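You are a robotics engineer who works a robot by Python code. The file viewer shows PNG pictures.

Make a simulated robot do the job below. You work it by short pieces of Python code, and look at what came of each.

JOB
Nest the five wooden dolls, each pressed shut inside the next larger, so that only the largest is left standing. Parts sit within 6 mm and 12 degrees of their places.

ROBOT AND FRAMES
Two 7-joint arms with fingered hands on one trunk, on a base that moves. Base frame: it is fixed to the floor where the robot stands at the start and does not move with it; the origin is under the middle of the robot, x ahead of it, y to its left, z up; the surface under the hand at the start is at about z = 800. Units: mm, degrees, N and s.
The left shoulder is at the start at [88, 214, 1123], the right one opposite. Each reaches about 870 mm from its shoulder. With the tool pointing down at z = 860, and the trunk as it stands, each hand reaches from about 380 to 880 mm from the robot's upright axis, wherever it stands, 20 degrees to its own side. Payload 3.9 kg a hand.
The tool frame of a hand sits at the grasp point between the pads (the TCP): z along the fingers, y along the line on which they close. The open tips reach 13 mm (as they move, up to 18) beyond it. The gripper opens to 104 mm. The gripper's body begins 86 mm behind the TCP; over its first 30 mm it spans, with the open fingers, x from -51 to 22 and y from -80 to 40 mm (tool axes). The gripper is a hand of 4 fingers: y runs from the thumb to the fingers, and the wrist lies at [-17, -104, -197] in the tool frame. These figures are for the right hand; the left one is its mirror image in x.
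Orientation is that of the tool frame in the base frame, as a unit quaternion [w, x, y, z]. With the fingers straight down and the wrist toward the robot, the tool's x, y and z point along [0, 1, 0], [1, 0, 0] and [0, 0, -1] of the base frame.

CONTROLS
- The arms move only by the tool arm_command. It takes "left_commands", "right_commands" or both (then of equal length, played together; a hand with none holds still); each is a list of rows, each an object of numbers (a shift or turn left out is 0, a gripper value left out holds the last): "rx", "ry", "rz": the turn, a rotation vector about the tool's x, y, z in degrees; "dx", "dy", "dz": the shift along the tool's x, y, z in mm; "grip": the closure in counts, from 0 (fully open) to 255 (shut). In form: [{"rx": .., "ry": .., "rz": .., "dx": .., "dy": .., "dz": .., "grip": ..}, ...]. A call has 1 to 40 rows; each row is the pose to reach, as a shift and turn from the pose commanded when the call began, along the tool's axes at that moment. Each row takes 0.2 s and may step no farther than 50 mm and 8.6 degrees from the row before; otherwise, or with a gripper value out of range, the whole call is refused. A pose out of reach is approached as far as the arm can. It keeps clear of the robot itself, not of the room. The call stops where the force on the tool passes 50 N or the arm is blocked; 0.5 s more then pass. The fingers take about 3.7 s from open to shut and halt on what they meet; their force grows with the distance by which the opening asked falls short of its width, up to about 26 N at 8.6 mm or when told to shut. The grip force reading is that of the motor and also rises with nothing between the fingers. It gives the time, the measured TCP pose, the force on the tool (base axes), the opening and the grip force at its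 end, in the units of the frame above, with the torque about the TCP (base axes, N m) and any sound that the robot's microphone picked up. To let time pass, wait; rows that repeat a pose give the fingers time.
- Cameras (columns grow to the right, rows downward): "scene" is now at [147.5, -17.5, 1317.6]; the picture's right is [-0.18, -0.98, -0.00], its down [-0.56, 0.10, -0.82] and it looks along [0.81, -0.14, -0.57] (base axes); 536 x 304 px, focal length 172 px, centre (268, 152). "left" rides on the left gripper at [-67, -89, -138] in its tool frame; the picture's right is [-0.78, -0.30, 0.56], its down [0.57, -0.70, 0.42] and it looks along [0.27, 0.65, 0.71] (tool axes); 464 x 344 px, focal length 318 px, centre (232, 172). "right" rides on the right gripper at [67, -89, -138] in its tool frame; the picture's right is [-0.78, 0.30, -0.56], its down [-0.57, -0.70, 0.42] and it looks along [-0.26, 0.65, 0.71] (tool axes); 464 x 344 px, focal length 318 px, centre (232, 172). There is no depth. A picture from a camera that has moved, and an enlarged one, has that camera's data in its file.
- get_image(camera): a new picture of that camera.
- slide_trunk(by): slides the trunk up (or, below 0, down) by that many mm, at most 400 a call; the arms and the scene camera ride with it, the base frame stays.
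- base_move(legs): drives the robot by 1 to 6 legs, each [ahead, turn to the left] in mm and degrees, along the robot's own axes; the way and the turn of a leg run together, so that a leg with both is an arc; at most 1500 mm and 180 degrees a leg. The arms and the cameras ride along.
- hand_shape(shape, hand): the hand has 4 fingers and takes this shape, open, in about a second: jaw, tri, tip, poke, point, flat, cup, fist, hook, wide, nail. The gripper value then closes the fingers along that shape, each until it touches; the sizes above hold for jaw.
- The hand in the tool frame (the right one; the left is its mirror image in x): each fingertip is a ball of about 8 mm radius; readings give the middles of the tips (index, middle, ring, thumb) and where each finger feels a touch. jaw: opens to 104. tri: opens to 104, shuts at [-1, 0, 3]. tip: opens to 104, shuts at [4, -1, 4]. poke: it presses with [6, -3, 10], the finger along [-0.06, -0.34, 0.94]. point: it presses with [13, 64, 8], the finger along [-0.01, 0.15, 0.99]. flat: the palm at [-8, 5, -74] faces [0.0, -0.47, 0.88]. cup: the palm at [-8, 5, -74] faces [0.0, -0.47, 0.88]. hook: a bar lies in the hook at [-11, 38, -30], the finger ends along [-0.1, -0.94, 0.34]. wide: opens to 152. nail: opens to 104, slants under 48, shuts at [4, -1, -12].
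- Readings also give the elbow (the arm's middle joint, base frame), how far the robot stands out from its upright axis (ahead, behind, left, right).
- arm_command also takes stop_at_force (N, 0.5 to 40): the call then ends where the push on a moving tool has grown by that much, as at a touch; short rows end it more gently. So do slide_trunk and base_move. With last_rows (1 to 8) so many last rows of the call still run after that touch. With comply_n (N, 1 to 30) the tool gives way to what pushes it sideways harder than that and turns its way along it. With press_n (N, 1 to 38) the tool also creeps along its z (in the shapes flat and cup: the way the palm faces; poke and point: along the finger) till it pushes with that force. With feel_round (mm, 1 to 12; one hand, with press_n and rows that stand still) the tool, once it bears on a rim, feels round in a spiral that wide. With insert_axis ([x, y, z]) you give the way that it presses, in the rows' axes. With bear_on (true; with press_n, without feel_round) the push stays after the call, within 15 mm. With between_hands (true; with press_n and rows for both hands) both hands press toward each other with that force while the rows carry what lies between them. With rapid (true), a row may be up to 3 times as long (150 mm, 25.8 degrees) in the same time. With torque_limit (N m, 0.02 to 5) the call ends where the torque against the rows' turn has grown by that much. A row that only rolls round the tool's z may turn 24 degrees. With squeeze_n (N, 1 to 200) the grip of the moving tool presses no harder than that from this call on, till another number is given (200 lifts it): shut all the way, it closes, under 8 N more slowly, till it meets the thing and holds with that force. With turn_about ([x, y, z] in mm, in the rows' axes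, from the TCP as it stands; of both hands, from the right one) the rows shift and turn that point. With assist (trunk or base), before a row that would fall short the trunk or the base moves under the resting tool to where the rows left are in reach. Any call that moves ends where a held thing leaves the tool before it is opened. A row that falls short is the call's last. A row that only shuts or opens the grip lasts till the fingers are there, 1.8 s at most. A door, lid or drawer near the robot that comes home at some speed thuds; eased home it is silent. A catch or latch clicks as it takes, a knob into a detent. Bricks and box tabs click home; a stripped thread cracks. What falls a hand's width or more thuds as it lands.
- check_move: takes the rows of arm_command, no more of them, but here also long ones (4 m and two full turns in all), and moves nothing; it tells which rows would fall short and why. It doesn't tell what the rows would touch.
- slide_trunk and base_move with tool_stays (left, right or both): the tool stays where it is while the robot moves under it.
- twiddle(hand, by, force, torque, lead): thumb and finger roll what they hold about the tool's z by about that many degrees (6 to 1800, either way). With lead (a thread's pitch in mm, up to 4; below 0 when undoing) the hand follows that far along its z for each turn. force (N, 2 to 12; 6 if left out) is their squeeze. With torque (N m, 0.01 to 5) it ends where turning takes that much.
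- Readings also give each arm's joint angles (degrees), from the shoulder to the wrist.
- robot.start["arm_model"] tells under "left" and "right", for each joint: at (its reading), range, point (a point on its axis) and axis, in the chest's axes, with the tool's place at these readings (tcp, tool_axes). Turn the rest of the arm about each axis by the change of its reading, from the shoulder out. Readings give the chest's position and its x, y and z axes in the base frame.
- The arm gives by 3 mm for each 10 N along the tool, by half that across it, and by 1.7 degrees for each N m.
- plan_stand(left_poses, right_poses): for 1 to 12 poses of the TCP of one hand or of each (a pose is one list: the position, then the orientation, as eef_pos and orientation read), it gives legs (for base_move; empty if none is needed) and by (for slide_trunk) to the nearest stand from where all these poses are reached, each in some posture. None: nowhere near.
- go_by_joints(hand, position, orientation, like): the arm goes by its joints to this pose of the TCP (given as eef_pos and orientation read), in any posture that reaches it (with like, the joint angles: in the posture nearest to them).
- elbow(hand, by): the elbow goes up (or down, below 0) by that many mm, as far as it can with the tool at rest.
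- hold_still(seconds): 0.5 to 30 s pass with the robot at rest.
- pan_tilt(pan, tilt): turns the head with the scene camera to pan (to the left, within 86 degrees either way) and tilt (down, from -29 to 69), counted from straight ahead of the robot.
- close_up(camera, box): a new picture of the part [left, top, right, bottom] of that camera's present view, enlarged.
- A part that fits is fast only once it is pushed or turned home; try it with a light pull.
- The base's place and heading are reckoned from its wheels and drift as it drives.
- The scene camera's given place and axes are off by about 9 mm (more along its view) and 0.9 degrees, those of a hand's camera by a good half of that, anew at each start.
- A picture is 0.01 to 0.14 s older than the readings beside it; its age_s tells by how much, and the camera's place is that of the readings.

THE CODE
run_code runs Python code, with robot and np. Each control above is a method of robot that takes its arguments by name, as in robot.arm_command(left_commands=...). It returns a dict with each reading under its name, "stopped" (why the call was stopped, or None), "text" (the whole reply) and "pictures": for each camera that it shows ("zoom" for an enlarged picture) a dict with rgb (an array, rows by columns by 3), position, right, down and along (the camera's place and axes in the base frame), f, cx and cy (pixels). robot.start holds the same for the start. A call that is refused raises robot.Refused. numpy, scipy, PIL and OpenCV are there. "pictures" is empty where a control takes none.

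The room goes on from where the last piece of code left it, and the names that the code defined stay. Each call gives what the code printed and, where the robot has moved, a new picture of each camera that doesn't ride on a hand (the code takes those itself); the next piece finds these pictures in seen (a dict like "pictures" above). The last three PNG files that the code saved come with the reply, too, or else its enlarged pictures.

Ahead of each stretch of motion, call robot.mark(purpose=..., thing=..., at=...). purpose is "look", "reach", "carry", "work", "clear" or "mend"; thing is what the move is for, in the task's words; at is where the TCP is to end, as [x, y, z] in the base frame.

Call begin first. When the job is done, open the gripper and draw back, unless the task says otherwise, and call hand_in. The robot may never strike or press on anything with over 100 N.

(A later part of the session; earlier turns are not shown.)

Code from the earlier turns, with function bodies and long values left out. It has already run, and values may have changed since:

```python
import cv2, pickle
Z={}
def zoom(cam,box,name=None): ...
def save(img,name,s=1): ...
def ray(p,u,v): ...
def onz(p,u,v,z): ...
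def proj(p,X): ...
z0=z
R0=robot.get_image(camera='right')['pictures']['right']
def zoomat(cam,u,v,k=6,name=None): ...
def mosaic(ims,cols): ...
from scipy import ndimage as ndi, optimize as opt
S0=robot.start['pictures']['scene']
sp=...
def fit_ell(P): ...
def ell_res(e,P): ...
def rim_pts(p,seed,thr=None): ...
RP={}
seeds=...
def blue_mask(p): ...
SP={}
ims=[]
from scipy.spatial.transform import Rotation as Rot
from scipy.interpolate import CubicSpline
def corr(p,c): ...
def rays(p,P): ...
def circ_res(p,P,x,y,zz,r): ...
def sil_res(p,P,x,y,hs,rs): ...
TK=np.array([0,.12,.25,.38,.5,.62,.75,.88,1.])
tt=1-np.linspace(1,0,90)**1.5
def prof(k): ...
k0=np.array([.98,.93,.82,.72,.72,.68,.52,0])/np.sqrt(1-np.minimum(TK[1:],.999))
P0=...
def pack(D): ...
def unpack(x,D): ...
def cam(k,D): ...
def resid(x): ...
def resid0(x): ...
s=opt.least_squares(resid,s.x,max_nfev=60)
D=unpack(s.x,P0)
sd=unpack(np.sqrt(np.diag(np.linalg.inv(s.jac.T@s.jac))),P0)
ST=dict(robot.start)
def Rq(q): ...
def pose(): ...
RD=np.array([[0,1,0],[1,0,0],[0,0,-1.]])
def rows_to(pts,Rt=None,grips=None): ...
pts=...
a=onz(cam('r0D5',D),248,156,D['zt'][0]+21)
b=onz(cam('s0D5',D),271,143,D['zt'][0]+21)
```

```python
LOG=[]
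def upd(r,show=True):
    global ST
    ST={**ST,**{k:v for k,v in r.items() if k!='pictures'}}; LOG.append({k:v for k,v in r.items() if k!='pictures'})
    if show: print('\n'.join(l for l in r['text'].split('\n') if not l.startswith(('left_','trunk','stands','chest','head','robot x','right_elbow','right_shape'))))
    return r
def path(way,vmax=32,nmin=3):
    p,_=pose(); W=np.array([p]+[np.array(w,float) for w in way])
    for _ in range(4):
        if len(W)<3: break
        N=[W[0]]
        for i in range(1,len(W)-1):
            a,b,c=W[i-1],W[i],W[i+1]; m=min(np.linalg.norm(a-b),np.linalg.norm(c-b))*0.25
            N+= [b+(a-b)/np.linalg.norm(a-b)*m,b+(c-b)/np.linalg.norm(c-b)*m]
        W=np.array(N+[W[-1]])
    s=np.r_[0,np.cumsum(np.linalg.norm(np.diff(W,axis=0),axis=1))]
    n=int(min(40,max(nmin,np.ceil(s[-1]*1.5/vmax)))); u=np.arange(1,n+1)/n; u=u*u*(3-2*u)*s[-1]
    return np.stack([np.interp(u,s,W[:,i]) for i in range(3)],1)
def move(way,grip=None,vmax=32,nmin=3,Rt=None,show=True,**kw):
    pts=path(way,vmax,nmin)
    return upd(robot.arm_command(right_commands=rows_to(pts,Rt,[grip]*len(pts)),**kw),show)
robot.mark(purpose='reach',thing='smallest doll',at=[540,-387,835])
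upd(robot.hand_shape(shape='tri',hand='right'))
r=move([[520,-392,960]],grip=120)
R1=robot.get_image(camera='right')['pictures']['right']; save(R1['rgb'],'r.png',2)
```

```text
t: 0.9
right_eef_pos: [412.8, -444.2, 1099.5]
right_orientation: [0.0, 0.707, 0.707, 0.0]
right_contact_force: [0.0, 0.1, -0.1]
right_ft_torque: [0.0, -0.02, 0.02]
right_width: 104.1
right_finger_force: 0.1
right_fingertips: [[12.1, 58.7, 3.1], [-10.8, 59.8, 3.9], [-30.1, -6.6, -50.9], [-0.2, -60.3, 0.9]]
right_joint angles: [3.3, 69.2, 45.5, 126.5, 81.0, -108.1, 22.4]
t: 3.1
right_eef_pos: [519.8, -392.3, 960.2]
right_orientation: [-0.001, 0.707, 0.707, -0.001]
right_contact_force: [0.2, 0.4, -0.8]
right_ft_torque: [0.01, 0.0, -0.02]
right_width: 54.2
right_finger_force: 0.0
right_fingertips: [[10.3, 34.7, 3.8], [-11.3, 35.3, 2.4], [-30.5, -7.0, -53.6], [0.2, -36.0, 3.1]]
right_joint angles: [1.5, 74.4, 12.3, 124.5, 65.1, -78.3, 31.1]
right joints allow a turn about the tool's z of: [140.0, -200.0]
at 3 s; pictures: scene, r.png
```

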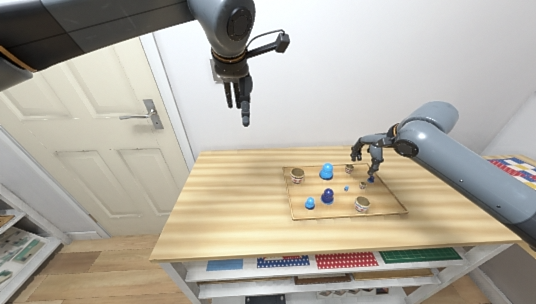

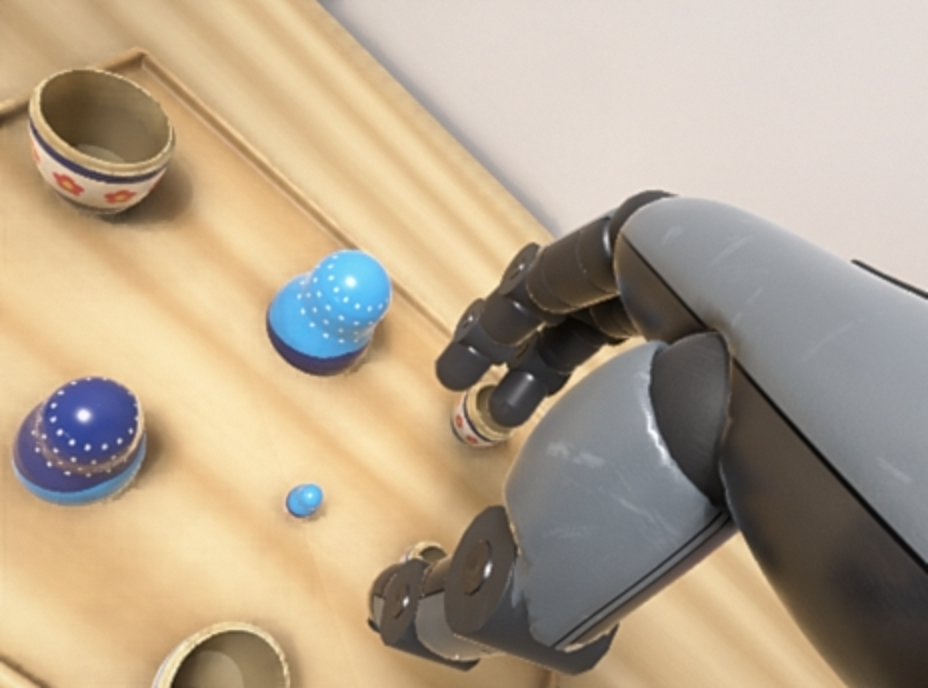

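```python
def tips():
    p,R=pose(); return p+np.array(ST['right_fingertips'])@R.T
TIP={}
def shoot(camn,tag,items,k=6):
    F=robot.get_image(camera=camn)['pictures'][camn]; Z[tag+'FF']=F
    Fc=corr(F,D['cs'] if camn=='scene' else D['cr'])
    for n,X in items.items():
        kk=k
        if len(X)==4: kk=X[3]
        u,v=proj(Fc,X[:3]); zoomat(camn,u,v,kk,tag+n)
    TIP[tag]=tips()
zt=D['zt'][0]
T=tips()
shoot('right','r1',dict(B1=[*D['B1'][:2],zt+30,3.5],T1=[*D['T1'][:2],zt+30,4],T2=[*D['T2'][:2],zt+25,4],D5=[541.5,-388,zt+13,6],FI=[*(T[0]+T[1])/2,4]))
shoot('scene','s1',dict(FI=[*(T[0]+T[3])/2,6]))
def draw_ball(im,p,X,r=8,col=(0,255,0)):
    d=X-p['position']; d/=np.linalg.norm(d); a=np.cross(d,[0,0,1.]); a/=np.linalg.norm(a); b=np.cross(d,a)
    t=np.linspace(0,2*np.pi,40); 
    for u,v in proj(p,X+r*(np.outer(np.cos(t),a)+np.outer(np.sin(t),b))): cv2.circle(im,(int(u),int(v)),1,col,-1)
ims=[]
for k in ['r1B1','r1T1','r1T2','r1D5','r1FI','s1FI']:
    im=Z[k]['rgb'].copy()
    if k.endswith('FI'):
        for X in T: draw_ball(im,cam(k,D),X)
    ims.append(im)
save(mosaic(ims,3),'m1.png')
```

```text
at 3 s; pictures: m1.png
```

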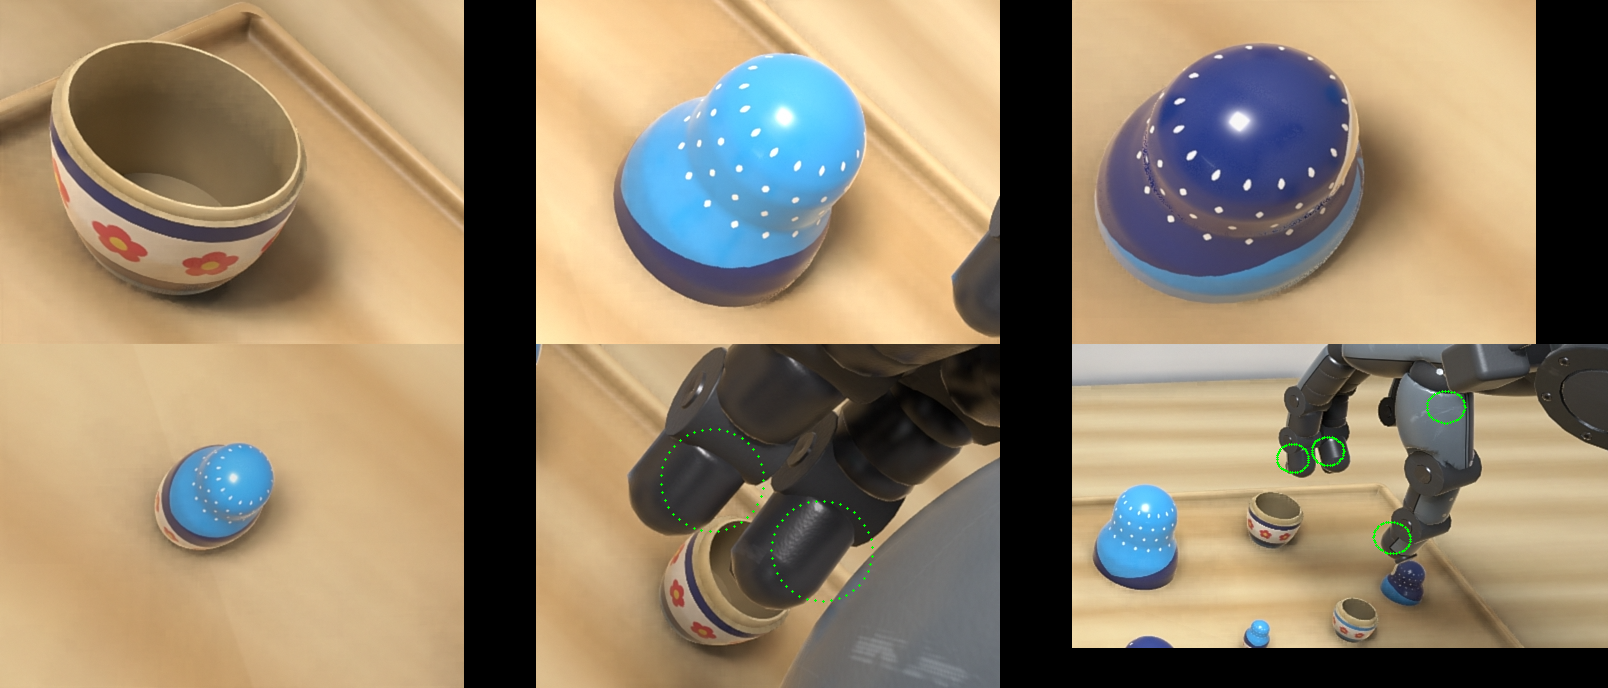

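```python
def grid(im,s=3,step=20,off=(0,0)):
    im=cv2.resize(im,None,fx=s,fy=s,interpolation=cv2.INTER_CUBIC)
    for x in range((-off[0])%step,im.shape[1]//s,step):
        cv2.line(im,(x*s,0),(x*s,8),(255,0,0),1); cv2.putText(im,str(x+off[0]),(x*s+2,20),0,0.4,(255,0,0),1)
        for y in range((-off[1])%step,im.shape[0]//s,step): cv2.circle(im,(x*s,y*s),1,(255,0,0),-1)
    for y in range((-off[1])%step,im.shape[0]//s,step): cv2.putText(im,str(y+off[1]),(2,y*s+4),0,0.4,(255,0,0),1)
    return im
save(grid(Z['r1FI']['rgb']),'m1.png')
save(grid(np.ascontiguousarray(Z['s1FI']['rgb'][40:240,180:400]),5,20,(180,40)),'m2.png')
zoomat('right',200,300,3.5,'r1TH'); im=Z['r1TH']['rgb'].copy(); draw_ball(im,cam('r1TH',D),T[3]); save(grid(im,2,40),'m3.png')
```

```text
at 3 s; pictures: m1.png, m2.png, m3.png
```

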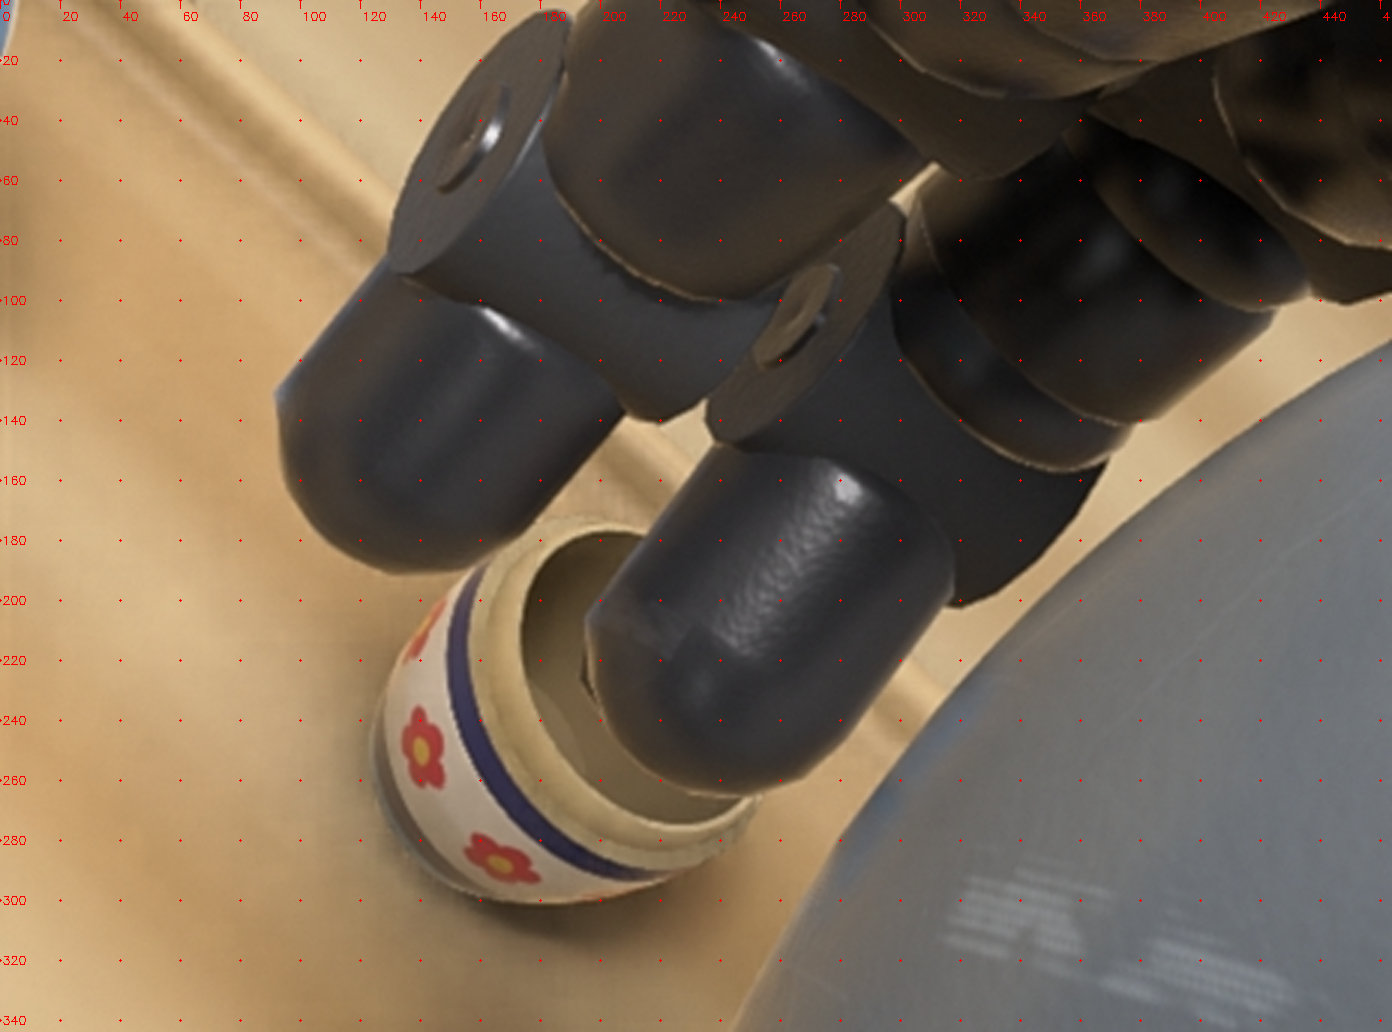

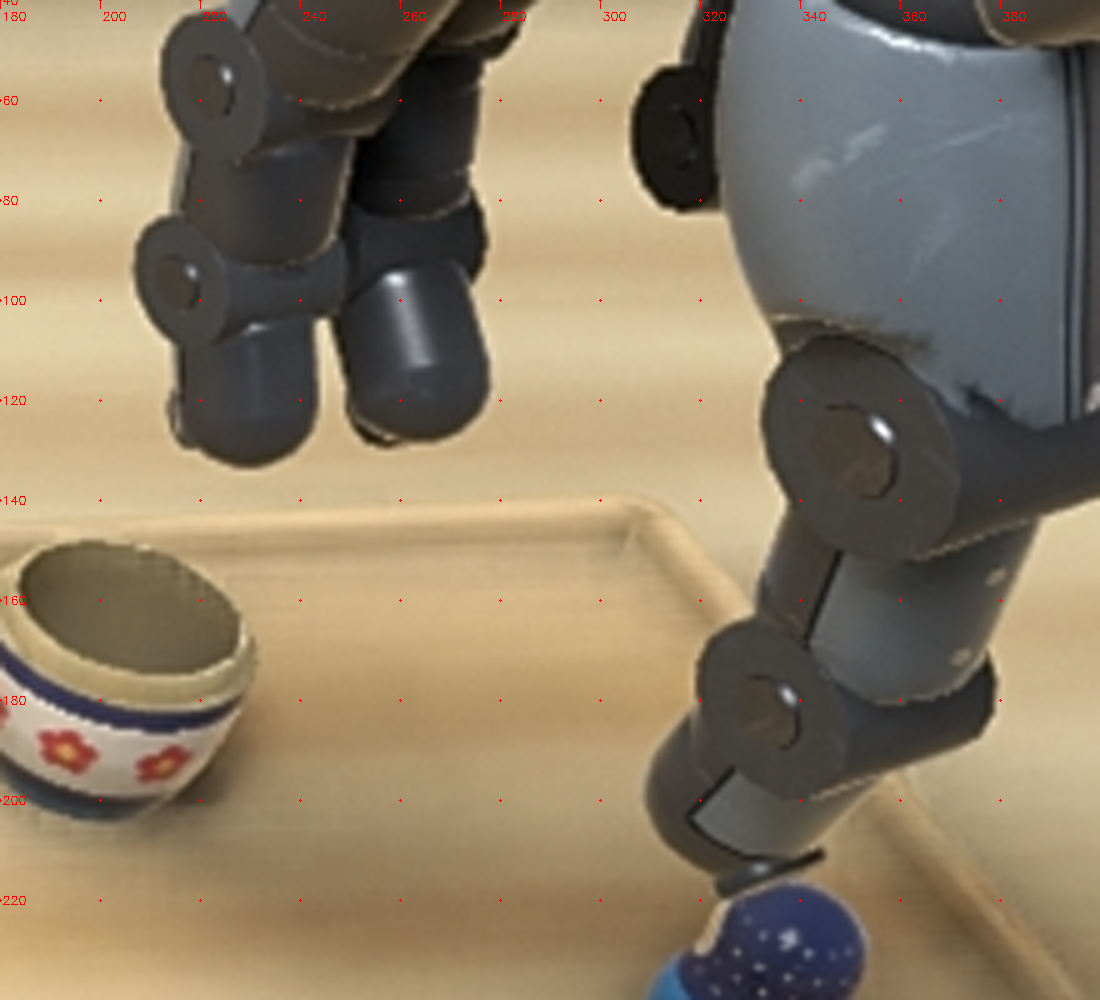

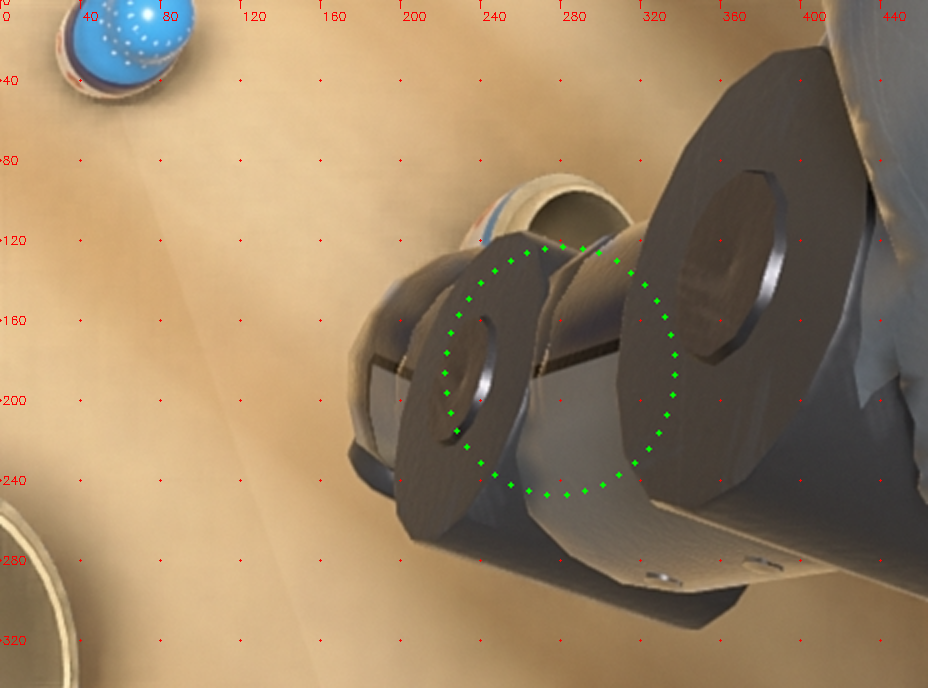

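```python
def sil_model(p,x,y,hs,rs,n=70):
    H,W=p['rgb'].shape[:2]; s=3; m=np.zeros((H*s,W*s),np.uint8); t=np.linspace(0,2*np.pi,72,endpoint=False)
    for h,r in zip(hs,rs):
        if r<=0: continue
        q=proj(p,np.c_[x+r*np.cos(t),y+r*np.sin(t),np.full(72,h)])
        cv2.fillConvexPoly(m,np.round((q*s-.5)*16).astype(np.int32),1,shift=4)
    c=max(cv2.findContours(m,cv2.RETR_EXTERNAL,cv2.CHAIN_APPROX_NONE)[0],key=len)[:,0,:].astype(float)
    c=(ndi.gaussian_filter1d(c,5,axis=0,mode='wrap')+.5)/s; tg=np.roll(c,-4,0)-np.roll(c,4,0); tg/=np.linalg.norm(tg,axis=1)[:,None]+1e-9
    nr=np.c_[tg[:,1],-tg[:,0]]
    if ((c-c.mean(0))*nr).sum()<0: nr=-nr
    i=np.linspace(0,len(c),n,endpoint=False).astype(int); c,nr=c[i],nr[i]
    ok=(c[:,0]>4)&(c[:,0]<W-4)&(c[:,1]>4)&(c[:,1]<H-4)
    return c[ok],nr[ok]
def edges(p,c,nr,rg=7,thr=10):
    a=ndi.gaussian_filter(p['rgb'].astype(float),(0.8,0.8,0)); s=np.arange(-rg,rg+.01,.25); out=[]
    for q,n in zip(c,nr):
        u=q[0]-.5+s*n[0]; v=q[1]-.5+s*n[1]
        val=np.stack([ndi.map_coordinates(a[...,k],[v,u],order=1,mode='nearest') for k in range(3)],1)
        g=np.linalg.norm(ndi.gaussian_filter1d(val,2,axis=0,order=1,mode='nearest'),axis=1)*4; j=g.argmax()
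        if g[j]>thr and 0<j<len(s)-1: out.append(q+s[j]*n)
    return np.array(out)
TK5=np.array([0,.12,.27,.42,.55,.67,.78,.9,1.])
def prof5(k): return CubicSpline(TK5,k)(tt)*np.sqrt(1-tt)
k5=np.array([.65,.83,.97,1,.97,.78,.74,.6,0])/np.sqrt(1-np.minimum(TK5,.999)); k5[-1]=2.1
def shape(n,D):
    x_,y_,r,h=D[n]
    return x_,y_,D['zt'][0]+h*tt,r*(prof(D['k']) if n[0]=='T' else prof5(D['k5']))
D['D5']=np.array([541.5,-388,7.3,25]); D['k5']=k5.copy(); D['ball']=np.array([7.4,0,0,0]); 
RP['r1B1']=rim_pts(Z['r1B1'],(180,110))
BP={('r1FI',0):[(93,148),(96,162),(104,175),(116,186),(132,191),(150,190),(163,185),(175,176)],('r1FI',1):[(196,222),(201,240),(210,253),(222,261),(238,265),(255,263),(268,258),(279,249)],
('s1FI',0):[(220,130),(225,132.5),(230,133.3),(236,132),(241,128),(243.4,121)],('s1FI',1):[(249.5,119),(254,125),(259,127.5),(265,128.2),(271,126.5),(276,122),(278,116)]}
def blue_pts(p,seed=None):
    m=blue_mask(p); m=ndi.binary_opening(m,iterations=1); lab,n=ndi.label(m); H,W=m.shape
    seed=seed or (W//2,H//2); m=ndi.binary_fill_holes(lab==lab[seed[1],seed[0]])
    mm=cv2.resize(m.astype(np.uint8),None,fx=4,fy=4,interpolation=cv2.INTER_NEAREST)
    c=max(cv2.findContours(mm,cv2.RETR_EXTERNAL,cv2.CHAIN_APPROX_NONE)[0],key=len)[:,0,:]
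    c=(c+.5)/4; return c[np.linspace(0,len(c)-1,70).astype(int)]
for k in ['r1T1','r1T2','r1D5']: SP[k]=blue_pts(Z[k])
def allres(D):
    R={}
    for k,P in RP.items(): R[k]=circ_res(cam(k,D),P[::3],*D[k[-2:]])
    for k,P in SP.items(): R[k]=sil_res(cam(k,D),P,*shape(k[-2:],D))
    for (k,i),P in BP.items():
        o,d=rays(cam(k,D),np.array(P,float)); X=TIP[k[:-2]][i]+D['ball'][1:]-o
        R[k+str(i)]=np.linalg.norm(np.cross(d,X),axis=1)-D['ball'][0]
    return R
ZPRI=[806,8]
def bundle(sig=0.4,nf=40):
    global D,sd
    T_=dict(D)
    def f(x):
        E=unpack(x,T_); R=[np.sign(r)*np.sqrt(np.log1p((r/sig)**2)) for r in allres(E).values()]
        R+=[E['cs']/[5,5,8,.5,.5,.5],E['cr']/[3,3,4,.3,.3,.3],(E['zt']-ZPRI[0])/ZPRI[1],(E['k']-k0)/0.3,(E['k5']-k5)/0.05,(E['ball']-[7.5,0,0,0])/[.4,.5,.5,1]]
        return np.concatenate(R)
    s=opt.least_squares(f,pack(T_),max_nfev=nf,x_scale='jac'); D=unpack(s.x,T_); sd=unpack(np.sqrt(np.diag(np.linalg.pinv(s.jac.T@s.jac))),T_); return s.cost
def reedge(keys,rg=7):
    for k in keys:
        p=cam(k,D); SP[k]=edges(p,*sil_model(p,*shape(k[-2:],D),n=50),rg=rg if k[0]=='r' else 3)
bundle(3);bundle(.5);reedge(list(SP));bundle(.3);reedge(list(SP),4);print(bundle(.25))
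for k in D: print(k,D[k],sd[k])
print({k:round(float(np.median(abs(v))),2) for k,v in allres(D).items()})
print(np.c_[tt,prof(D['k']),prof5(D['k5'])][::4].T)
```

```text
233.11673481861652
cs [-4.49 -4.35 -2.99 -0.65 -0.27  0.91] [1.24 1.29 1.05 0.07 0.09 0.09]
cr [ 4.97 -0.66 -4.99  0.12 -0.02 -0.26] [0.69 0.67 1.04 0.06 0.03 0.1 ]
zt [805.39] [1.08]
k [1.05 1.09 1.03 0.96 1.16 1.39 1.62 1.63] [0.   0.   0.01 0.04 0.01 0.01 0.06 0.27]
B1 [ 639.37 -218.21  853.08   25.85] [0.67 0.61 1.09 0.04]
B2 [ 464.29 -391.98  844.99   20.45] [0.65 0.66 1.05 0.04]
B3 [ 648.02 -459.25  835.68   15.06] [0.8  0.61 1.11 0.04]
B4 [ 550.99 -459.44  827.46    9.75] [0.73 0.63 1.07 0.04]
T1 [ 643.02 -351.2    29.11   65.28] [0.67 0.59 0.09 0.79]
T2 [ 523.38 -297.42   23.65   52.02] [0.64 0.65 0.06 0.69]
T3 [ 508.77 -223.86   17.87   39.71] [0.67 0.68 0.09 0.58]
T4 [ 577.52 -517.49   12.57   26.98] [0.83 0.65 0.06 0.37]
D5 [ 549.62 -388.89    7.2    26.08] [0.66 0.62 0.13 0.28]
k5 [0.57 0.77 1.14 1.38 1.42 1.34 1.62 1.91 2.09] [0.03 0.04 0.03 0.03 0.03 0.04 0.03 0.04 0.05]
ball [ 7.46 -0.03  0.02 -0.77] [0.15 0.49 0.49 0.94]
{'r0B1': 0.07, 'r0B2': 0.03, 'r0B3': 0.06, 'r0B4': 0.03, 's0B1': 0.14, 's0B2': 0.07, 's0B3': 0.18, 's0B4': 0.12, 'r1B1': 0.09, 'r0T1': 0.13, 'r0T2': 0.11, 'r0T4': 0.11, 'r0D5': 0.07, 's0T1': 0.13, 's0T2': 0.07, 's0T3': 0.1, 's0T4': 0.11, 's0D5': 0.12, 'r1T1': 0.1, 'r1T2': 0.11, 'r1D5': 0.11, 'r1FI0': 0.14, 'r1FI1': 0.98, 's1FI0': 0.79, 's1FI1': 0.18}
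[[0.   0.07 0.13 0.2  0.26 0.32 0.38 0.43 0.49 0.54 0.59 0.64 0.69 0.73 0.77 0.81 0.85 0.89 0.92 0.94 0.97 0.99 1.  ]
 [1.   0.99 0.99 0.97 0.94 0.89 0.82 0.74 0.68 0.68 0.7  0.72 0.72 0.7  0.68 0.65 0.61 0.55 0.48 0.39 0.3  0.19 0.06]
 [0.57 0.64 0.75 0.86 0.96 1.02 1.05 1.05 1.03 0.97 0.88 0.8  0.76 0.76 0.76 0.74 0.7  0.64 0.56 0.47 0.37 0.24 0.07]]
at 3 s; pictures: none, as the robot has not moved
```

```python
robot.mark(purpose='reach',thing='smallest doll',at=[547.9,-387.5,829.5])
r=move([[547.9,-387.5,880],[547.9,-387.5,829.5]],grip=185,vmax=24)
zt=D['zt'][0];T=tips()
shoot('right','r2',dict(D5=[*D['D5'][:2],zt+18,3.5],T1=[*D['T1'][:2],zt+30,2.5]))
shoot('scene','s2',dict(D5=[*D['D5'][:2],zt+18,6]))
def overlay(k,shapes=(),balls=True):
    p=cam(k,D); im=p['rgb'].copy()
    for sh in shapes:
        for u,v in sil_model(p,*sh)[0]: cv2.circle(im,(int(u),int(v)),0,(255,0,0),-1)
    if balls:
        for i in (0,1,3): draw_ball(im,p,TIP[k[:-2]][i],7.5)
    return im
save(Z['r2FF']['rgb'],'r.png',2); save(overlay('r2D5',[shape('D5',D)]),'m1.png',2); save(overlay('s2D5',[shape('D5',D)]),'m2.png',2)
```

```text
t: 5.3
right_eef_pos: [548.5, -386.0, 828.1]
right_orientation: [0.0, 0.707, 0.707, 0.0]
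right_contact_force: [0.9, -1.1, 1.0]
right_ft_torque: [0.02, 0.02, -0.01]
right_width: 25.6
right_finger_force: 0.0
right_fingertips: [[9.0, 22.4, 4.3], [-9.9, 21.4, 3.8], [-30.5, -7.0, -53.6], [-0.7, -22.9, 3.1]]
right_joint angles: [1.7, 66.7, -6.4, 117.4, 48.8, -64.2, 31.4]
right joints allow a turn about the tool's z of: [130.0, -200.0]
at 5 s; pictures: scene, r.png, m1.png, m2.png
```

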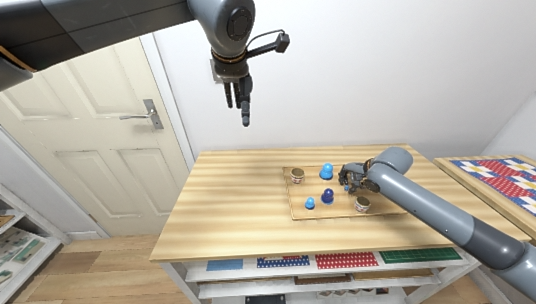

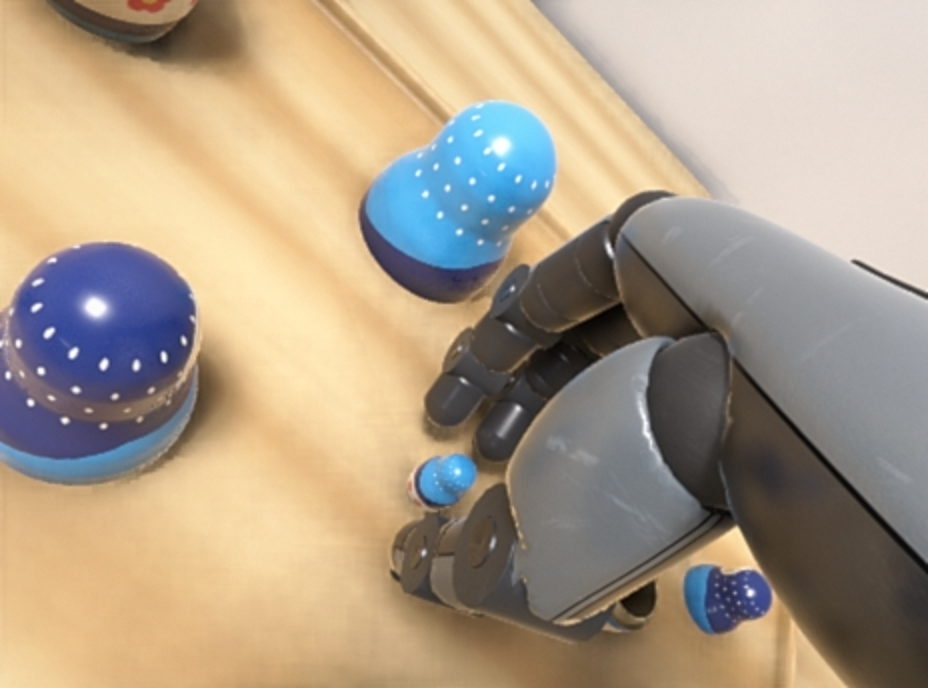

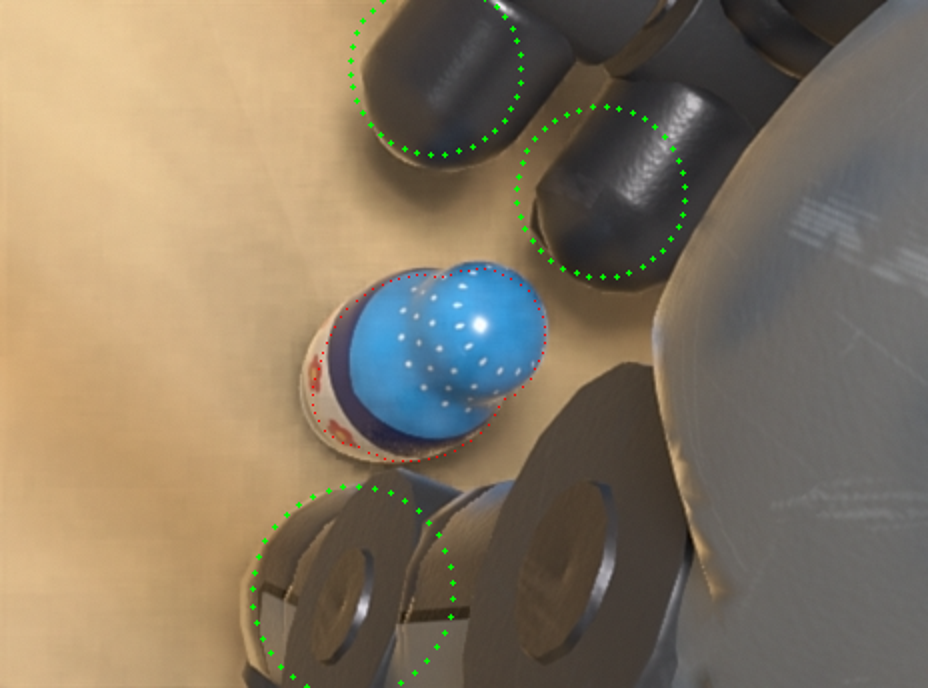

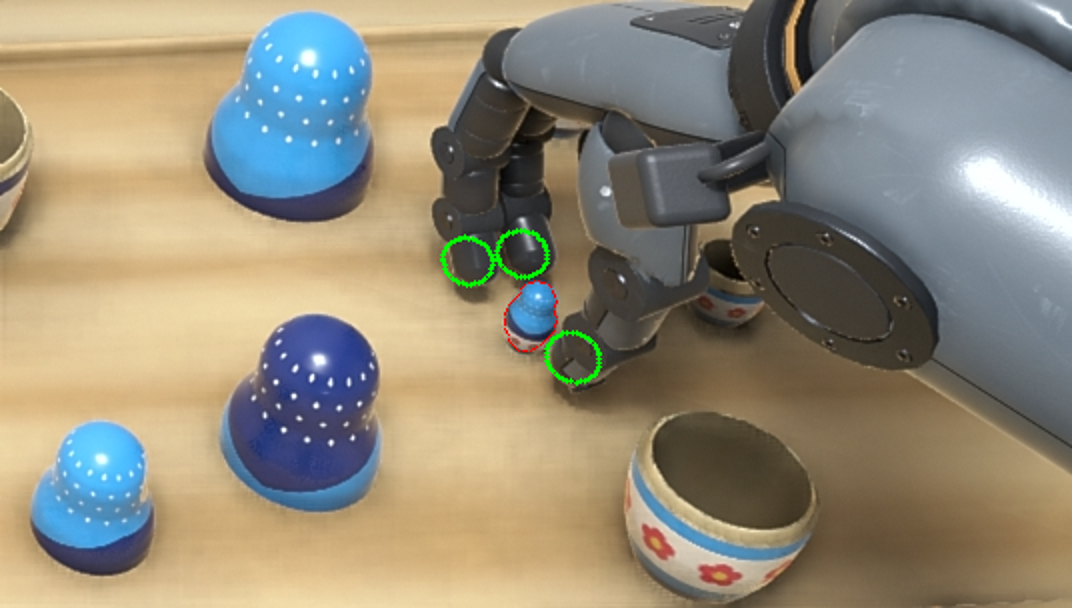

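```python
g=robot.get_image(camera='right'); print(g.keys(), g['text'][:600]); print(g['pictures']['right']['position'],Z['r2FF']['position'],Z['r1FF']['position'],R0['position'], Z['s2FF']['position'])
Fc=corr(Z['r2FF'],D['cr'])
for n,h,k in (('T4',13,5),('T2',25,2.2)):
    u,v=proj(Fc,[*D[n][:2],zt+h]); zoomat('right',u,v,k,'r2'+n)
BP[('r2D5',0)]=[(181.5,40),(184,57),(191,72),(205,82),(221,85),(240,82)]
BP[('r2D5',1)]=[(269,110),(273,126),(285,139),(300,145),(318,145.5)]
reedge(['r2D5','r2T1','r2T2','r2T4'],9);bundle(.5);reedge(list(SP),4);print(bundle(.25))
for k in D: print(k,D[k],sd[k])
print({k:round(float(np.median(abs(v))),2) for k,v in allres(D).items()})
print(np.c_[tt,prof(D['k']),prof5(D['k5'])][::4].T)
save(mosaic([overlay('r2'+n,[shape(n,D)]) for n in ('D5','T1','T2','T4')],2),'m1.png',1.6)
```

```text
dict_keys(['stopped', 'text', 'taken', 'pictures']) taken
[ 459.3 -318.8  965.9] [ 459.3 -318.8  965.9] [ 431.  -323.4 1097.1] [ 323.6 -377.  1237.1] [ 147.5  -17.5 1317.7]
319.88855116269747
cs [-2.41 -3.88 -3.53 -0.58 -0.46  0.89] [0.88 1.08 0.88 0.06 0.06 0.04]
cr [ 5.06 -0.48 -5.17  0.25 -0.02 -0.31] [0.67 0.64 0.96 0.03 0.01 0.05]
zt [806.06] [1.04]
k [1.06 1.09 1.04 0.95 1.17 1.39 1.58 1.53] [0.   0.   0.01 0.02 0.01 0.01 0.04 0.22]
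B1 [ 639.16 -217.96  854.01   25.81] [0.65 0.57 1.06 0.04]
B2 [ 464.57 -391.78  845.78   20.42] [0.6  0.58 1.02 0.04]
B3 [ 648.57 -458.71  836.35   15.06] [0.66 0.58 1.08 0.04]
B4 [ 551.48 -459.04  828.15    9.75] [0.62 0.58 1.04 0.04]
T1 [ 643.11 -350.74   28.89   66.25] [0.62 0.57 0.08 0.57]
T2 [ 523.45 -297.29   23.5    52.74] [0.61 0.58 0.06 0.5 ]
T3 [ 508.71 -223.91   17.76   40.24] [0.64 0.6  0.09 0.46]
T4 [ 578.25 -516.93   12.6    27.02] [0.64 0.58 0.05 0.28]
D5 [ 549.85 -388.51    7.2    26.3 ] [0.61 0.57 0.13 0.27]
k5 [0.58 0.76 1.14 1.36 1.43 1.35 1.62 1.91 2.09] [0.02 0.04 0.02 0.03 0.02 0.04 0.03 0.04 0.05]
ball [ 7.39 -0.02  0.04 -0.49] [0.14 0.49 0.49 0.94]
{'r0B1': 0.12, 'r0B2': 0.03, 'r0B3': 0.04, 'r0B4': 0.03, 's0B1': 0.11, 's0B2': 0.07, 's0B3': 0.15, 's0B4': 0.12, 'r1B1': 0.19, 'r0T1': 0.15, 'r0T2': 0.14, 'r0T4': 0.14, 'r0D5': 0.1, 's0T1': 0.14, 's0T2': 0.14, 's0T3': 0.09, 's0T4': 0.08, 's0D5': 0.18, 'r1T1': 0.14, 'r1T2': 0.16, 'r1D5': 0.08, 'r2D5': 0.17, 'r2T1': 0.13, 'r2T2': 0.14, 'r2T4': 0.16, 'r1FI0': 0.14, 'r1FI1': 0.93, 's1FI0': 0.93, 's1FI1': 0.07, 'r2D50': 0.96, 'r2D51': 0.81}
[[0.   0.07 0.13 0.2  0.26 0.32 0.38 0.43 0.49 0.54 0.59 0.64 0.69 0.73 0.77 0.81 0.85 0.89 0.92 0.94 0.97 0.99 1.  ]
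 [1.   1.   0.99 0.97 0.94 0.89 0.82 0.73 0.68 0.68 0.71 0.73 0.72 0.7  0.68 0.65 0.6  0.54 0.46 0.38 0.28 0.18 0.05]
 [0.58 0.63 0.74 0.86 0.96 1.01 1.04 1.04 1.02 0.97 0.89 0.81 0.77 0.76 0.76 0.74 0.7  0.64 0.56 0.47 0.37 0.24 0.07]]
at 5 s; pictures: m1.png
```

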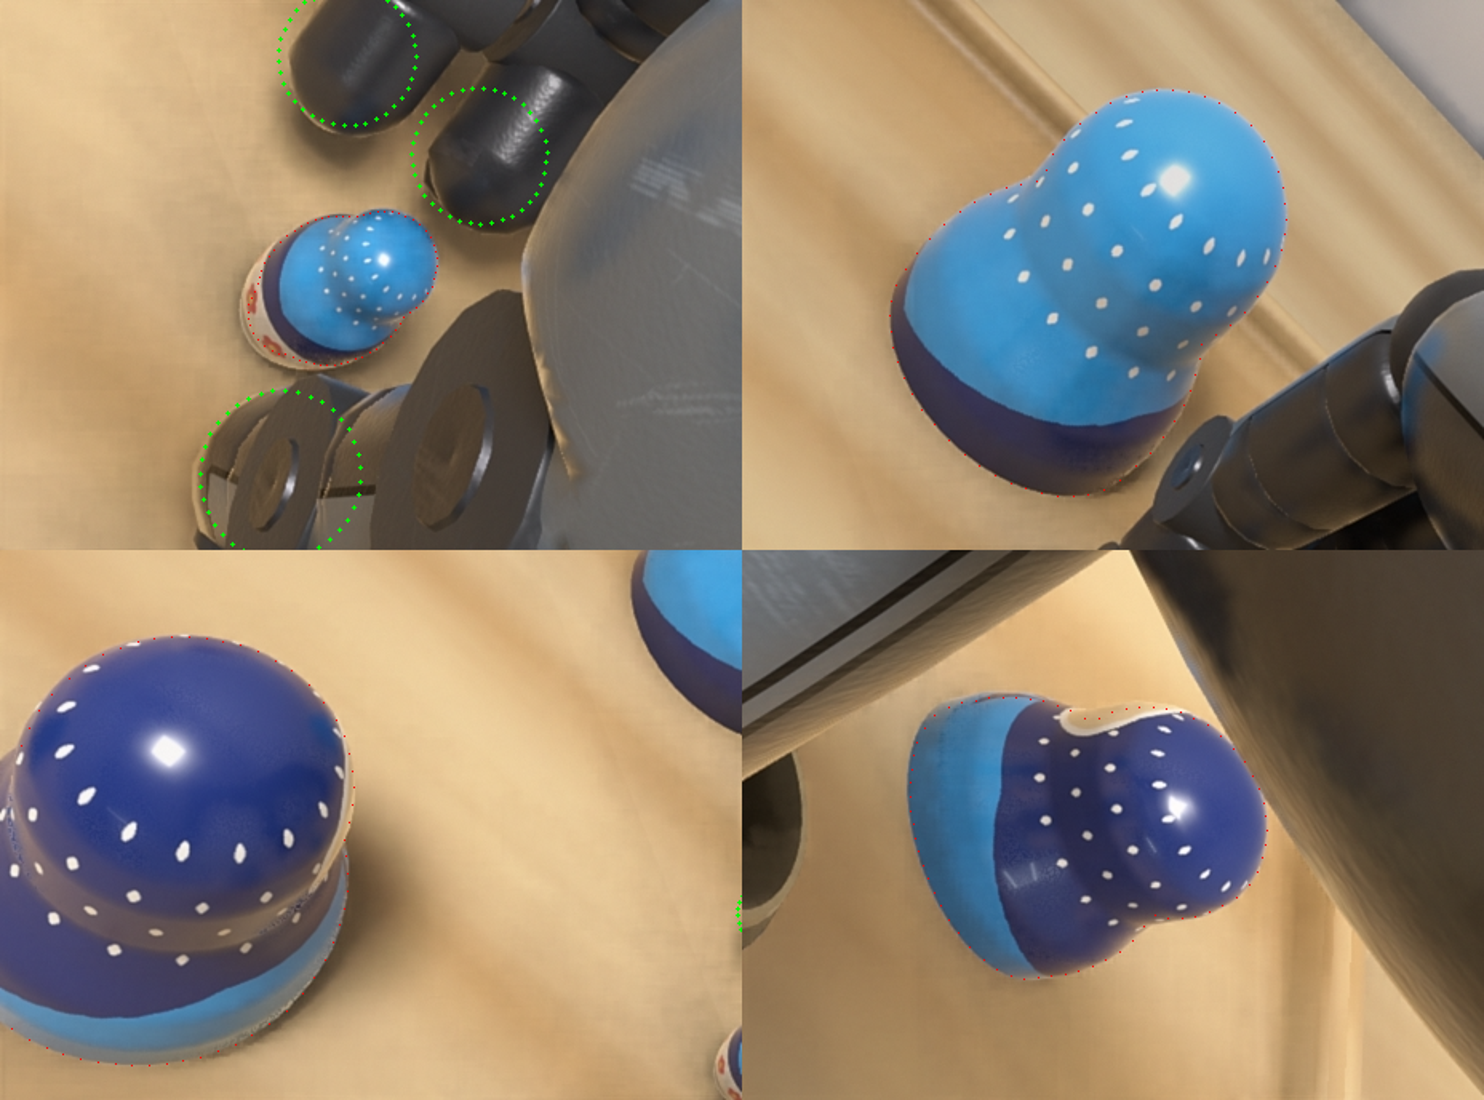

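```python
def grip_at(X,g,n=2,**kw):
    pts=[X if X is not None else pose()[0]]*n
    return upd(robot.arm_command(right_commands=rows_to(pts,None,[None]*(n-1)+[g]),**kw))
r=grip_at([548.2,-386.6,830.6],255,squeeze_n=4)
shoot('right','r3',dict(D5=[*D['D5'][:2],zt+18,3.5]))
shoot('scene','s3',dict(D5=[*D['D5'][:2],zt+18,6]))
save(overlay('r3D5',[shape('D5',D)]),'m1.png',2); save(overlay('s3D5',[shape('D5',D)],False),'m2.png',2)
```

```text
t: 7.1
right_eef_pos: [548.9, -388.0, 831.6]
right_orientation: [0.0, 0.707, 0.707, 0.0]
right_contact_force: [0.0, 0.0, 0.1]
right_ft_torque: [-0.01, 0.0, -0.01]
right_width: 0.8
right_finger_force: 3.7
right_fingertips: [[7.8, 10.7, 4.1], [-11.2, 8.1, 3.9], [-29.9, -6.8, -57.6], [0.1, -8.1, 2.6]]
right_touch: [[3.2, 7.1, 5.3], [-6.5, 4.6, 7.0], -, [1.6, -1.2, 4.1]]
right_joint angles: [1.7, 67.0, -6.0, 117.4, 49.3, -64.4, 31.2]
right joints allow a turn about the tool's z of: [130.0, -200.0]
at 7 s; pictures: scene, m1.png, m2.png
```

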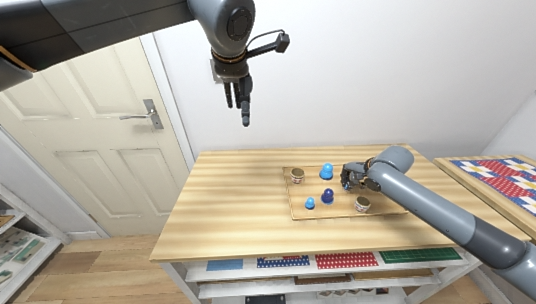

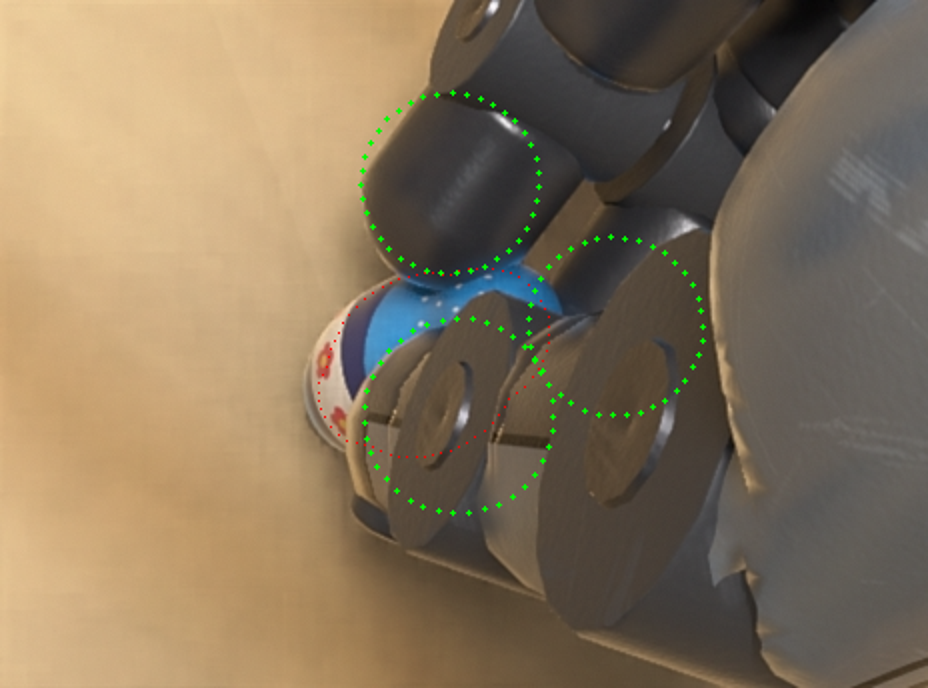

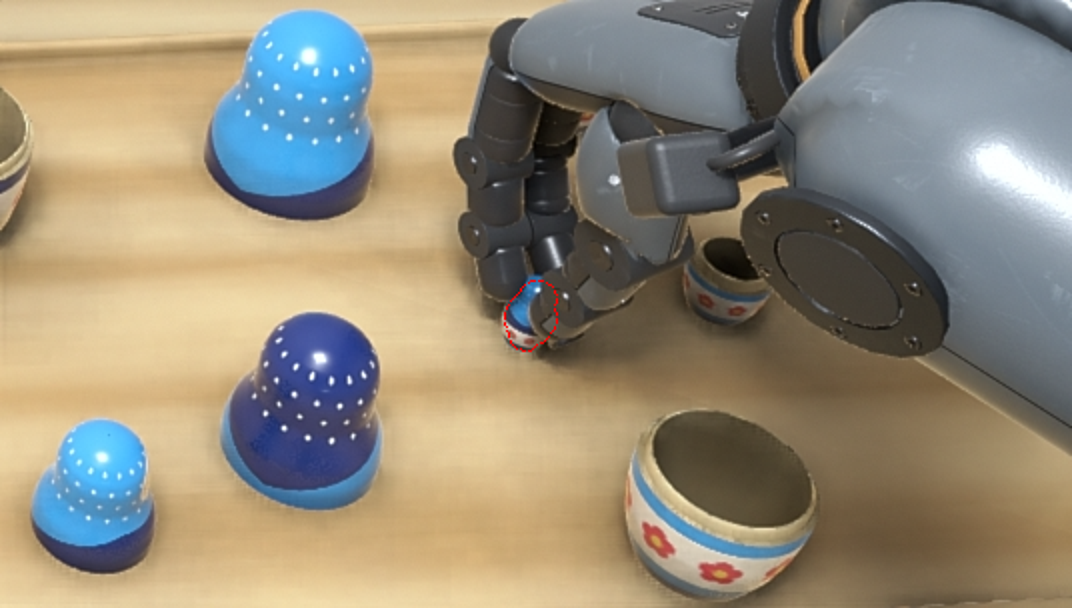

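```python
CMD=np.array([548.3,-387.9,831.7])
def meas(): return np.array(ST['right_eef_pos'],float),Rq(ST['right_orientation'])
def tips():
    p,R=meas(); return p+np.array(ST['right_fingertips'])@R.T
def pose(): return CMD.copy(),RD
def run(pts,grips=None,show=True,**kw):
    global CMD
    r=upd(robot.arm_command(right_commands=rows_to(pts,None,grips),**kw),show)
    if r['stopped'] or 'press_n' in kw:
        f=np.array(r['right_contact_force']); CMD=meas()[0]-f*[.15,.15,.3]
    else: CMD=np.array(pts[-1],float)
    print('CMD',CMD,'err',meas()[0]-CMD)
    return r
def move(way,grip=None,vmax=32,nmin=3,hold=0,**kw):
    pts=list(path(way,vmax,nmin)); pts+= [pts[-1]]*hold
    return run(pts,[grip]*len(pts),**kw)
robot.mark(purpose='carry',thing='smallest doll',at=[549.5,-458.1,841])
r=move([[548.3,-387.9,874],[549.5,-458.1,874],[549.5,-458.1,859]],vmax=20)
p=meas()[0]
shoot('right','r4',dict(D5=[p[0]+2,p[1]-1,p[2]-30,3.5]))
shoot('scene','s4',dict(D5=[p[0]+2,p[1]-1,p[2]-30,6]))
save(grid(Z['r4D5']['rgb']),'m1.png'); save(grid(np.ascontiguousarray(Z['s4D5']['rgb'][60:240,160:380]),5,20,(160,60)),'m2.png')
```

```text
t: 9.3
right_eef_pos: [550.2, -458.6, 858.0]
right_orientation: [0.0, 0.707, 0.707, 0.0]
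right_contact_force: [-0.3, 0.1, -0.7]
right_ft_torque: [-0.02, 0.0, -0.02]
right_width: 0.7
right_finger_force: 4.0
right_fingertips: [[8.1, 10.1, 3.8], [-11.2, 8.1, 3.9], [-30.1, -5.7, -60.7], [0.1, -8.1, 2.6]]
right_touch: [[3.2, 7.4, 5.4], [-5.8, 5.1, 6.0], -, [-0.2, -2.7, 3.9]]
right_joint angles: [-0.5, 69.9, 3.2, 110.4, 59.9, -64.2, 20.0]
right joints allow a turn about the tool's z of: [150.0, -180.0]
CMD [ 549.5 -458.1  859. ] err [ 0.7 -0.5 -1. ]
at 9 s; pictures: scene, m1.png, m2.png
```

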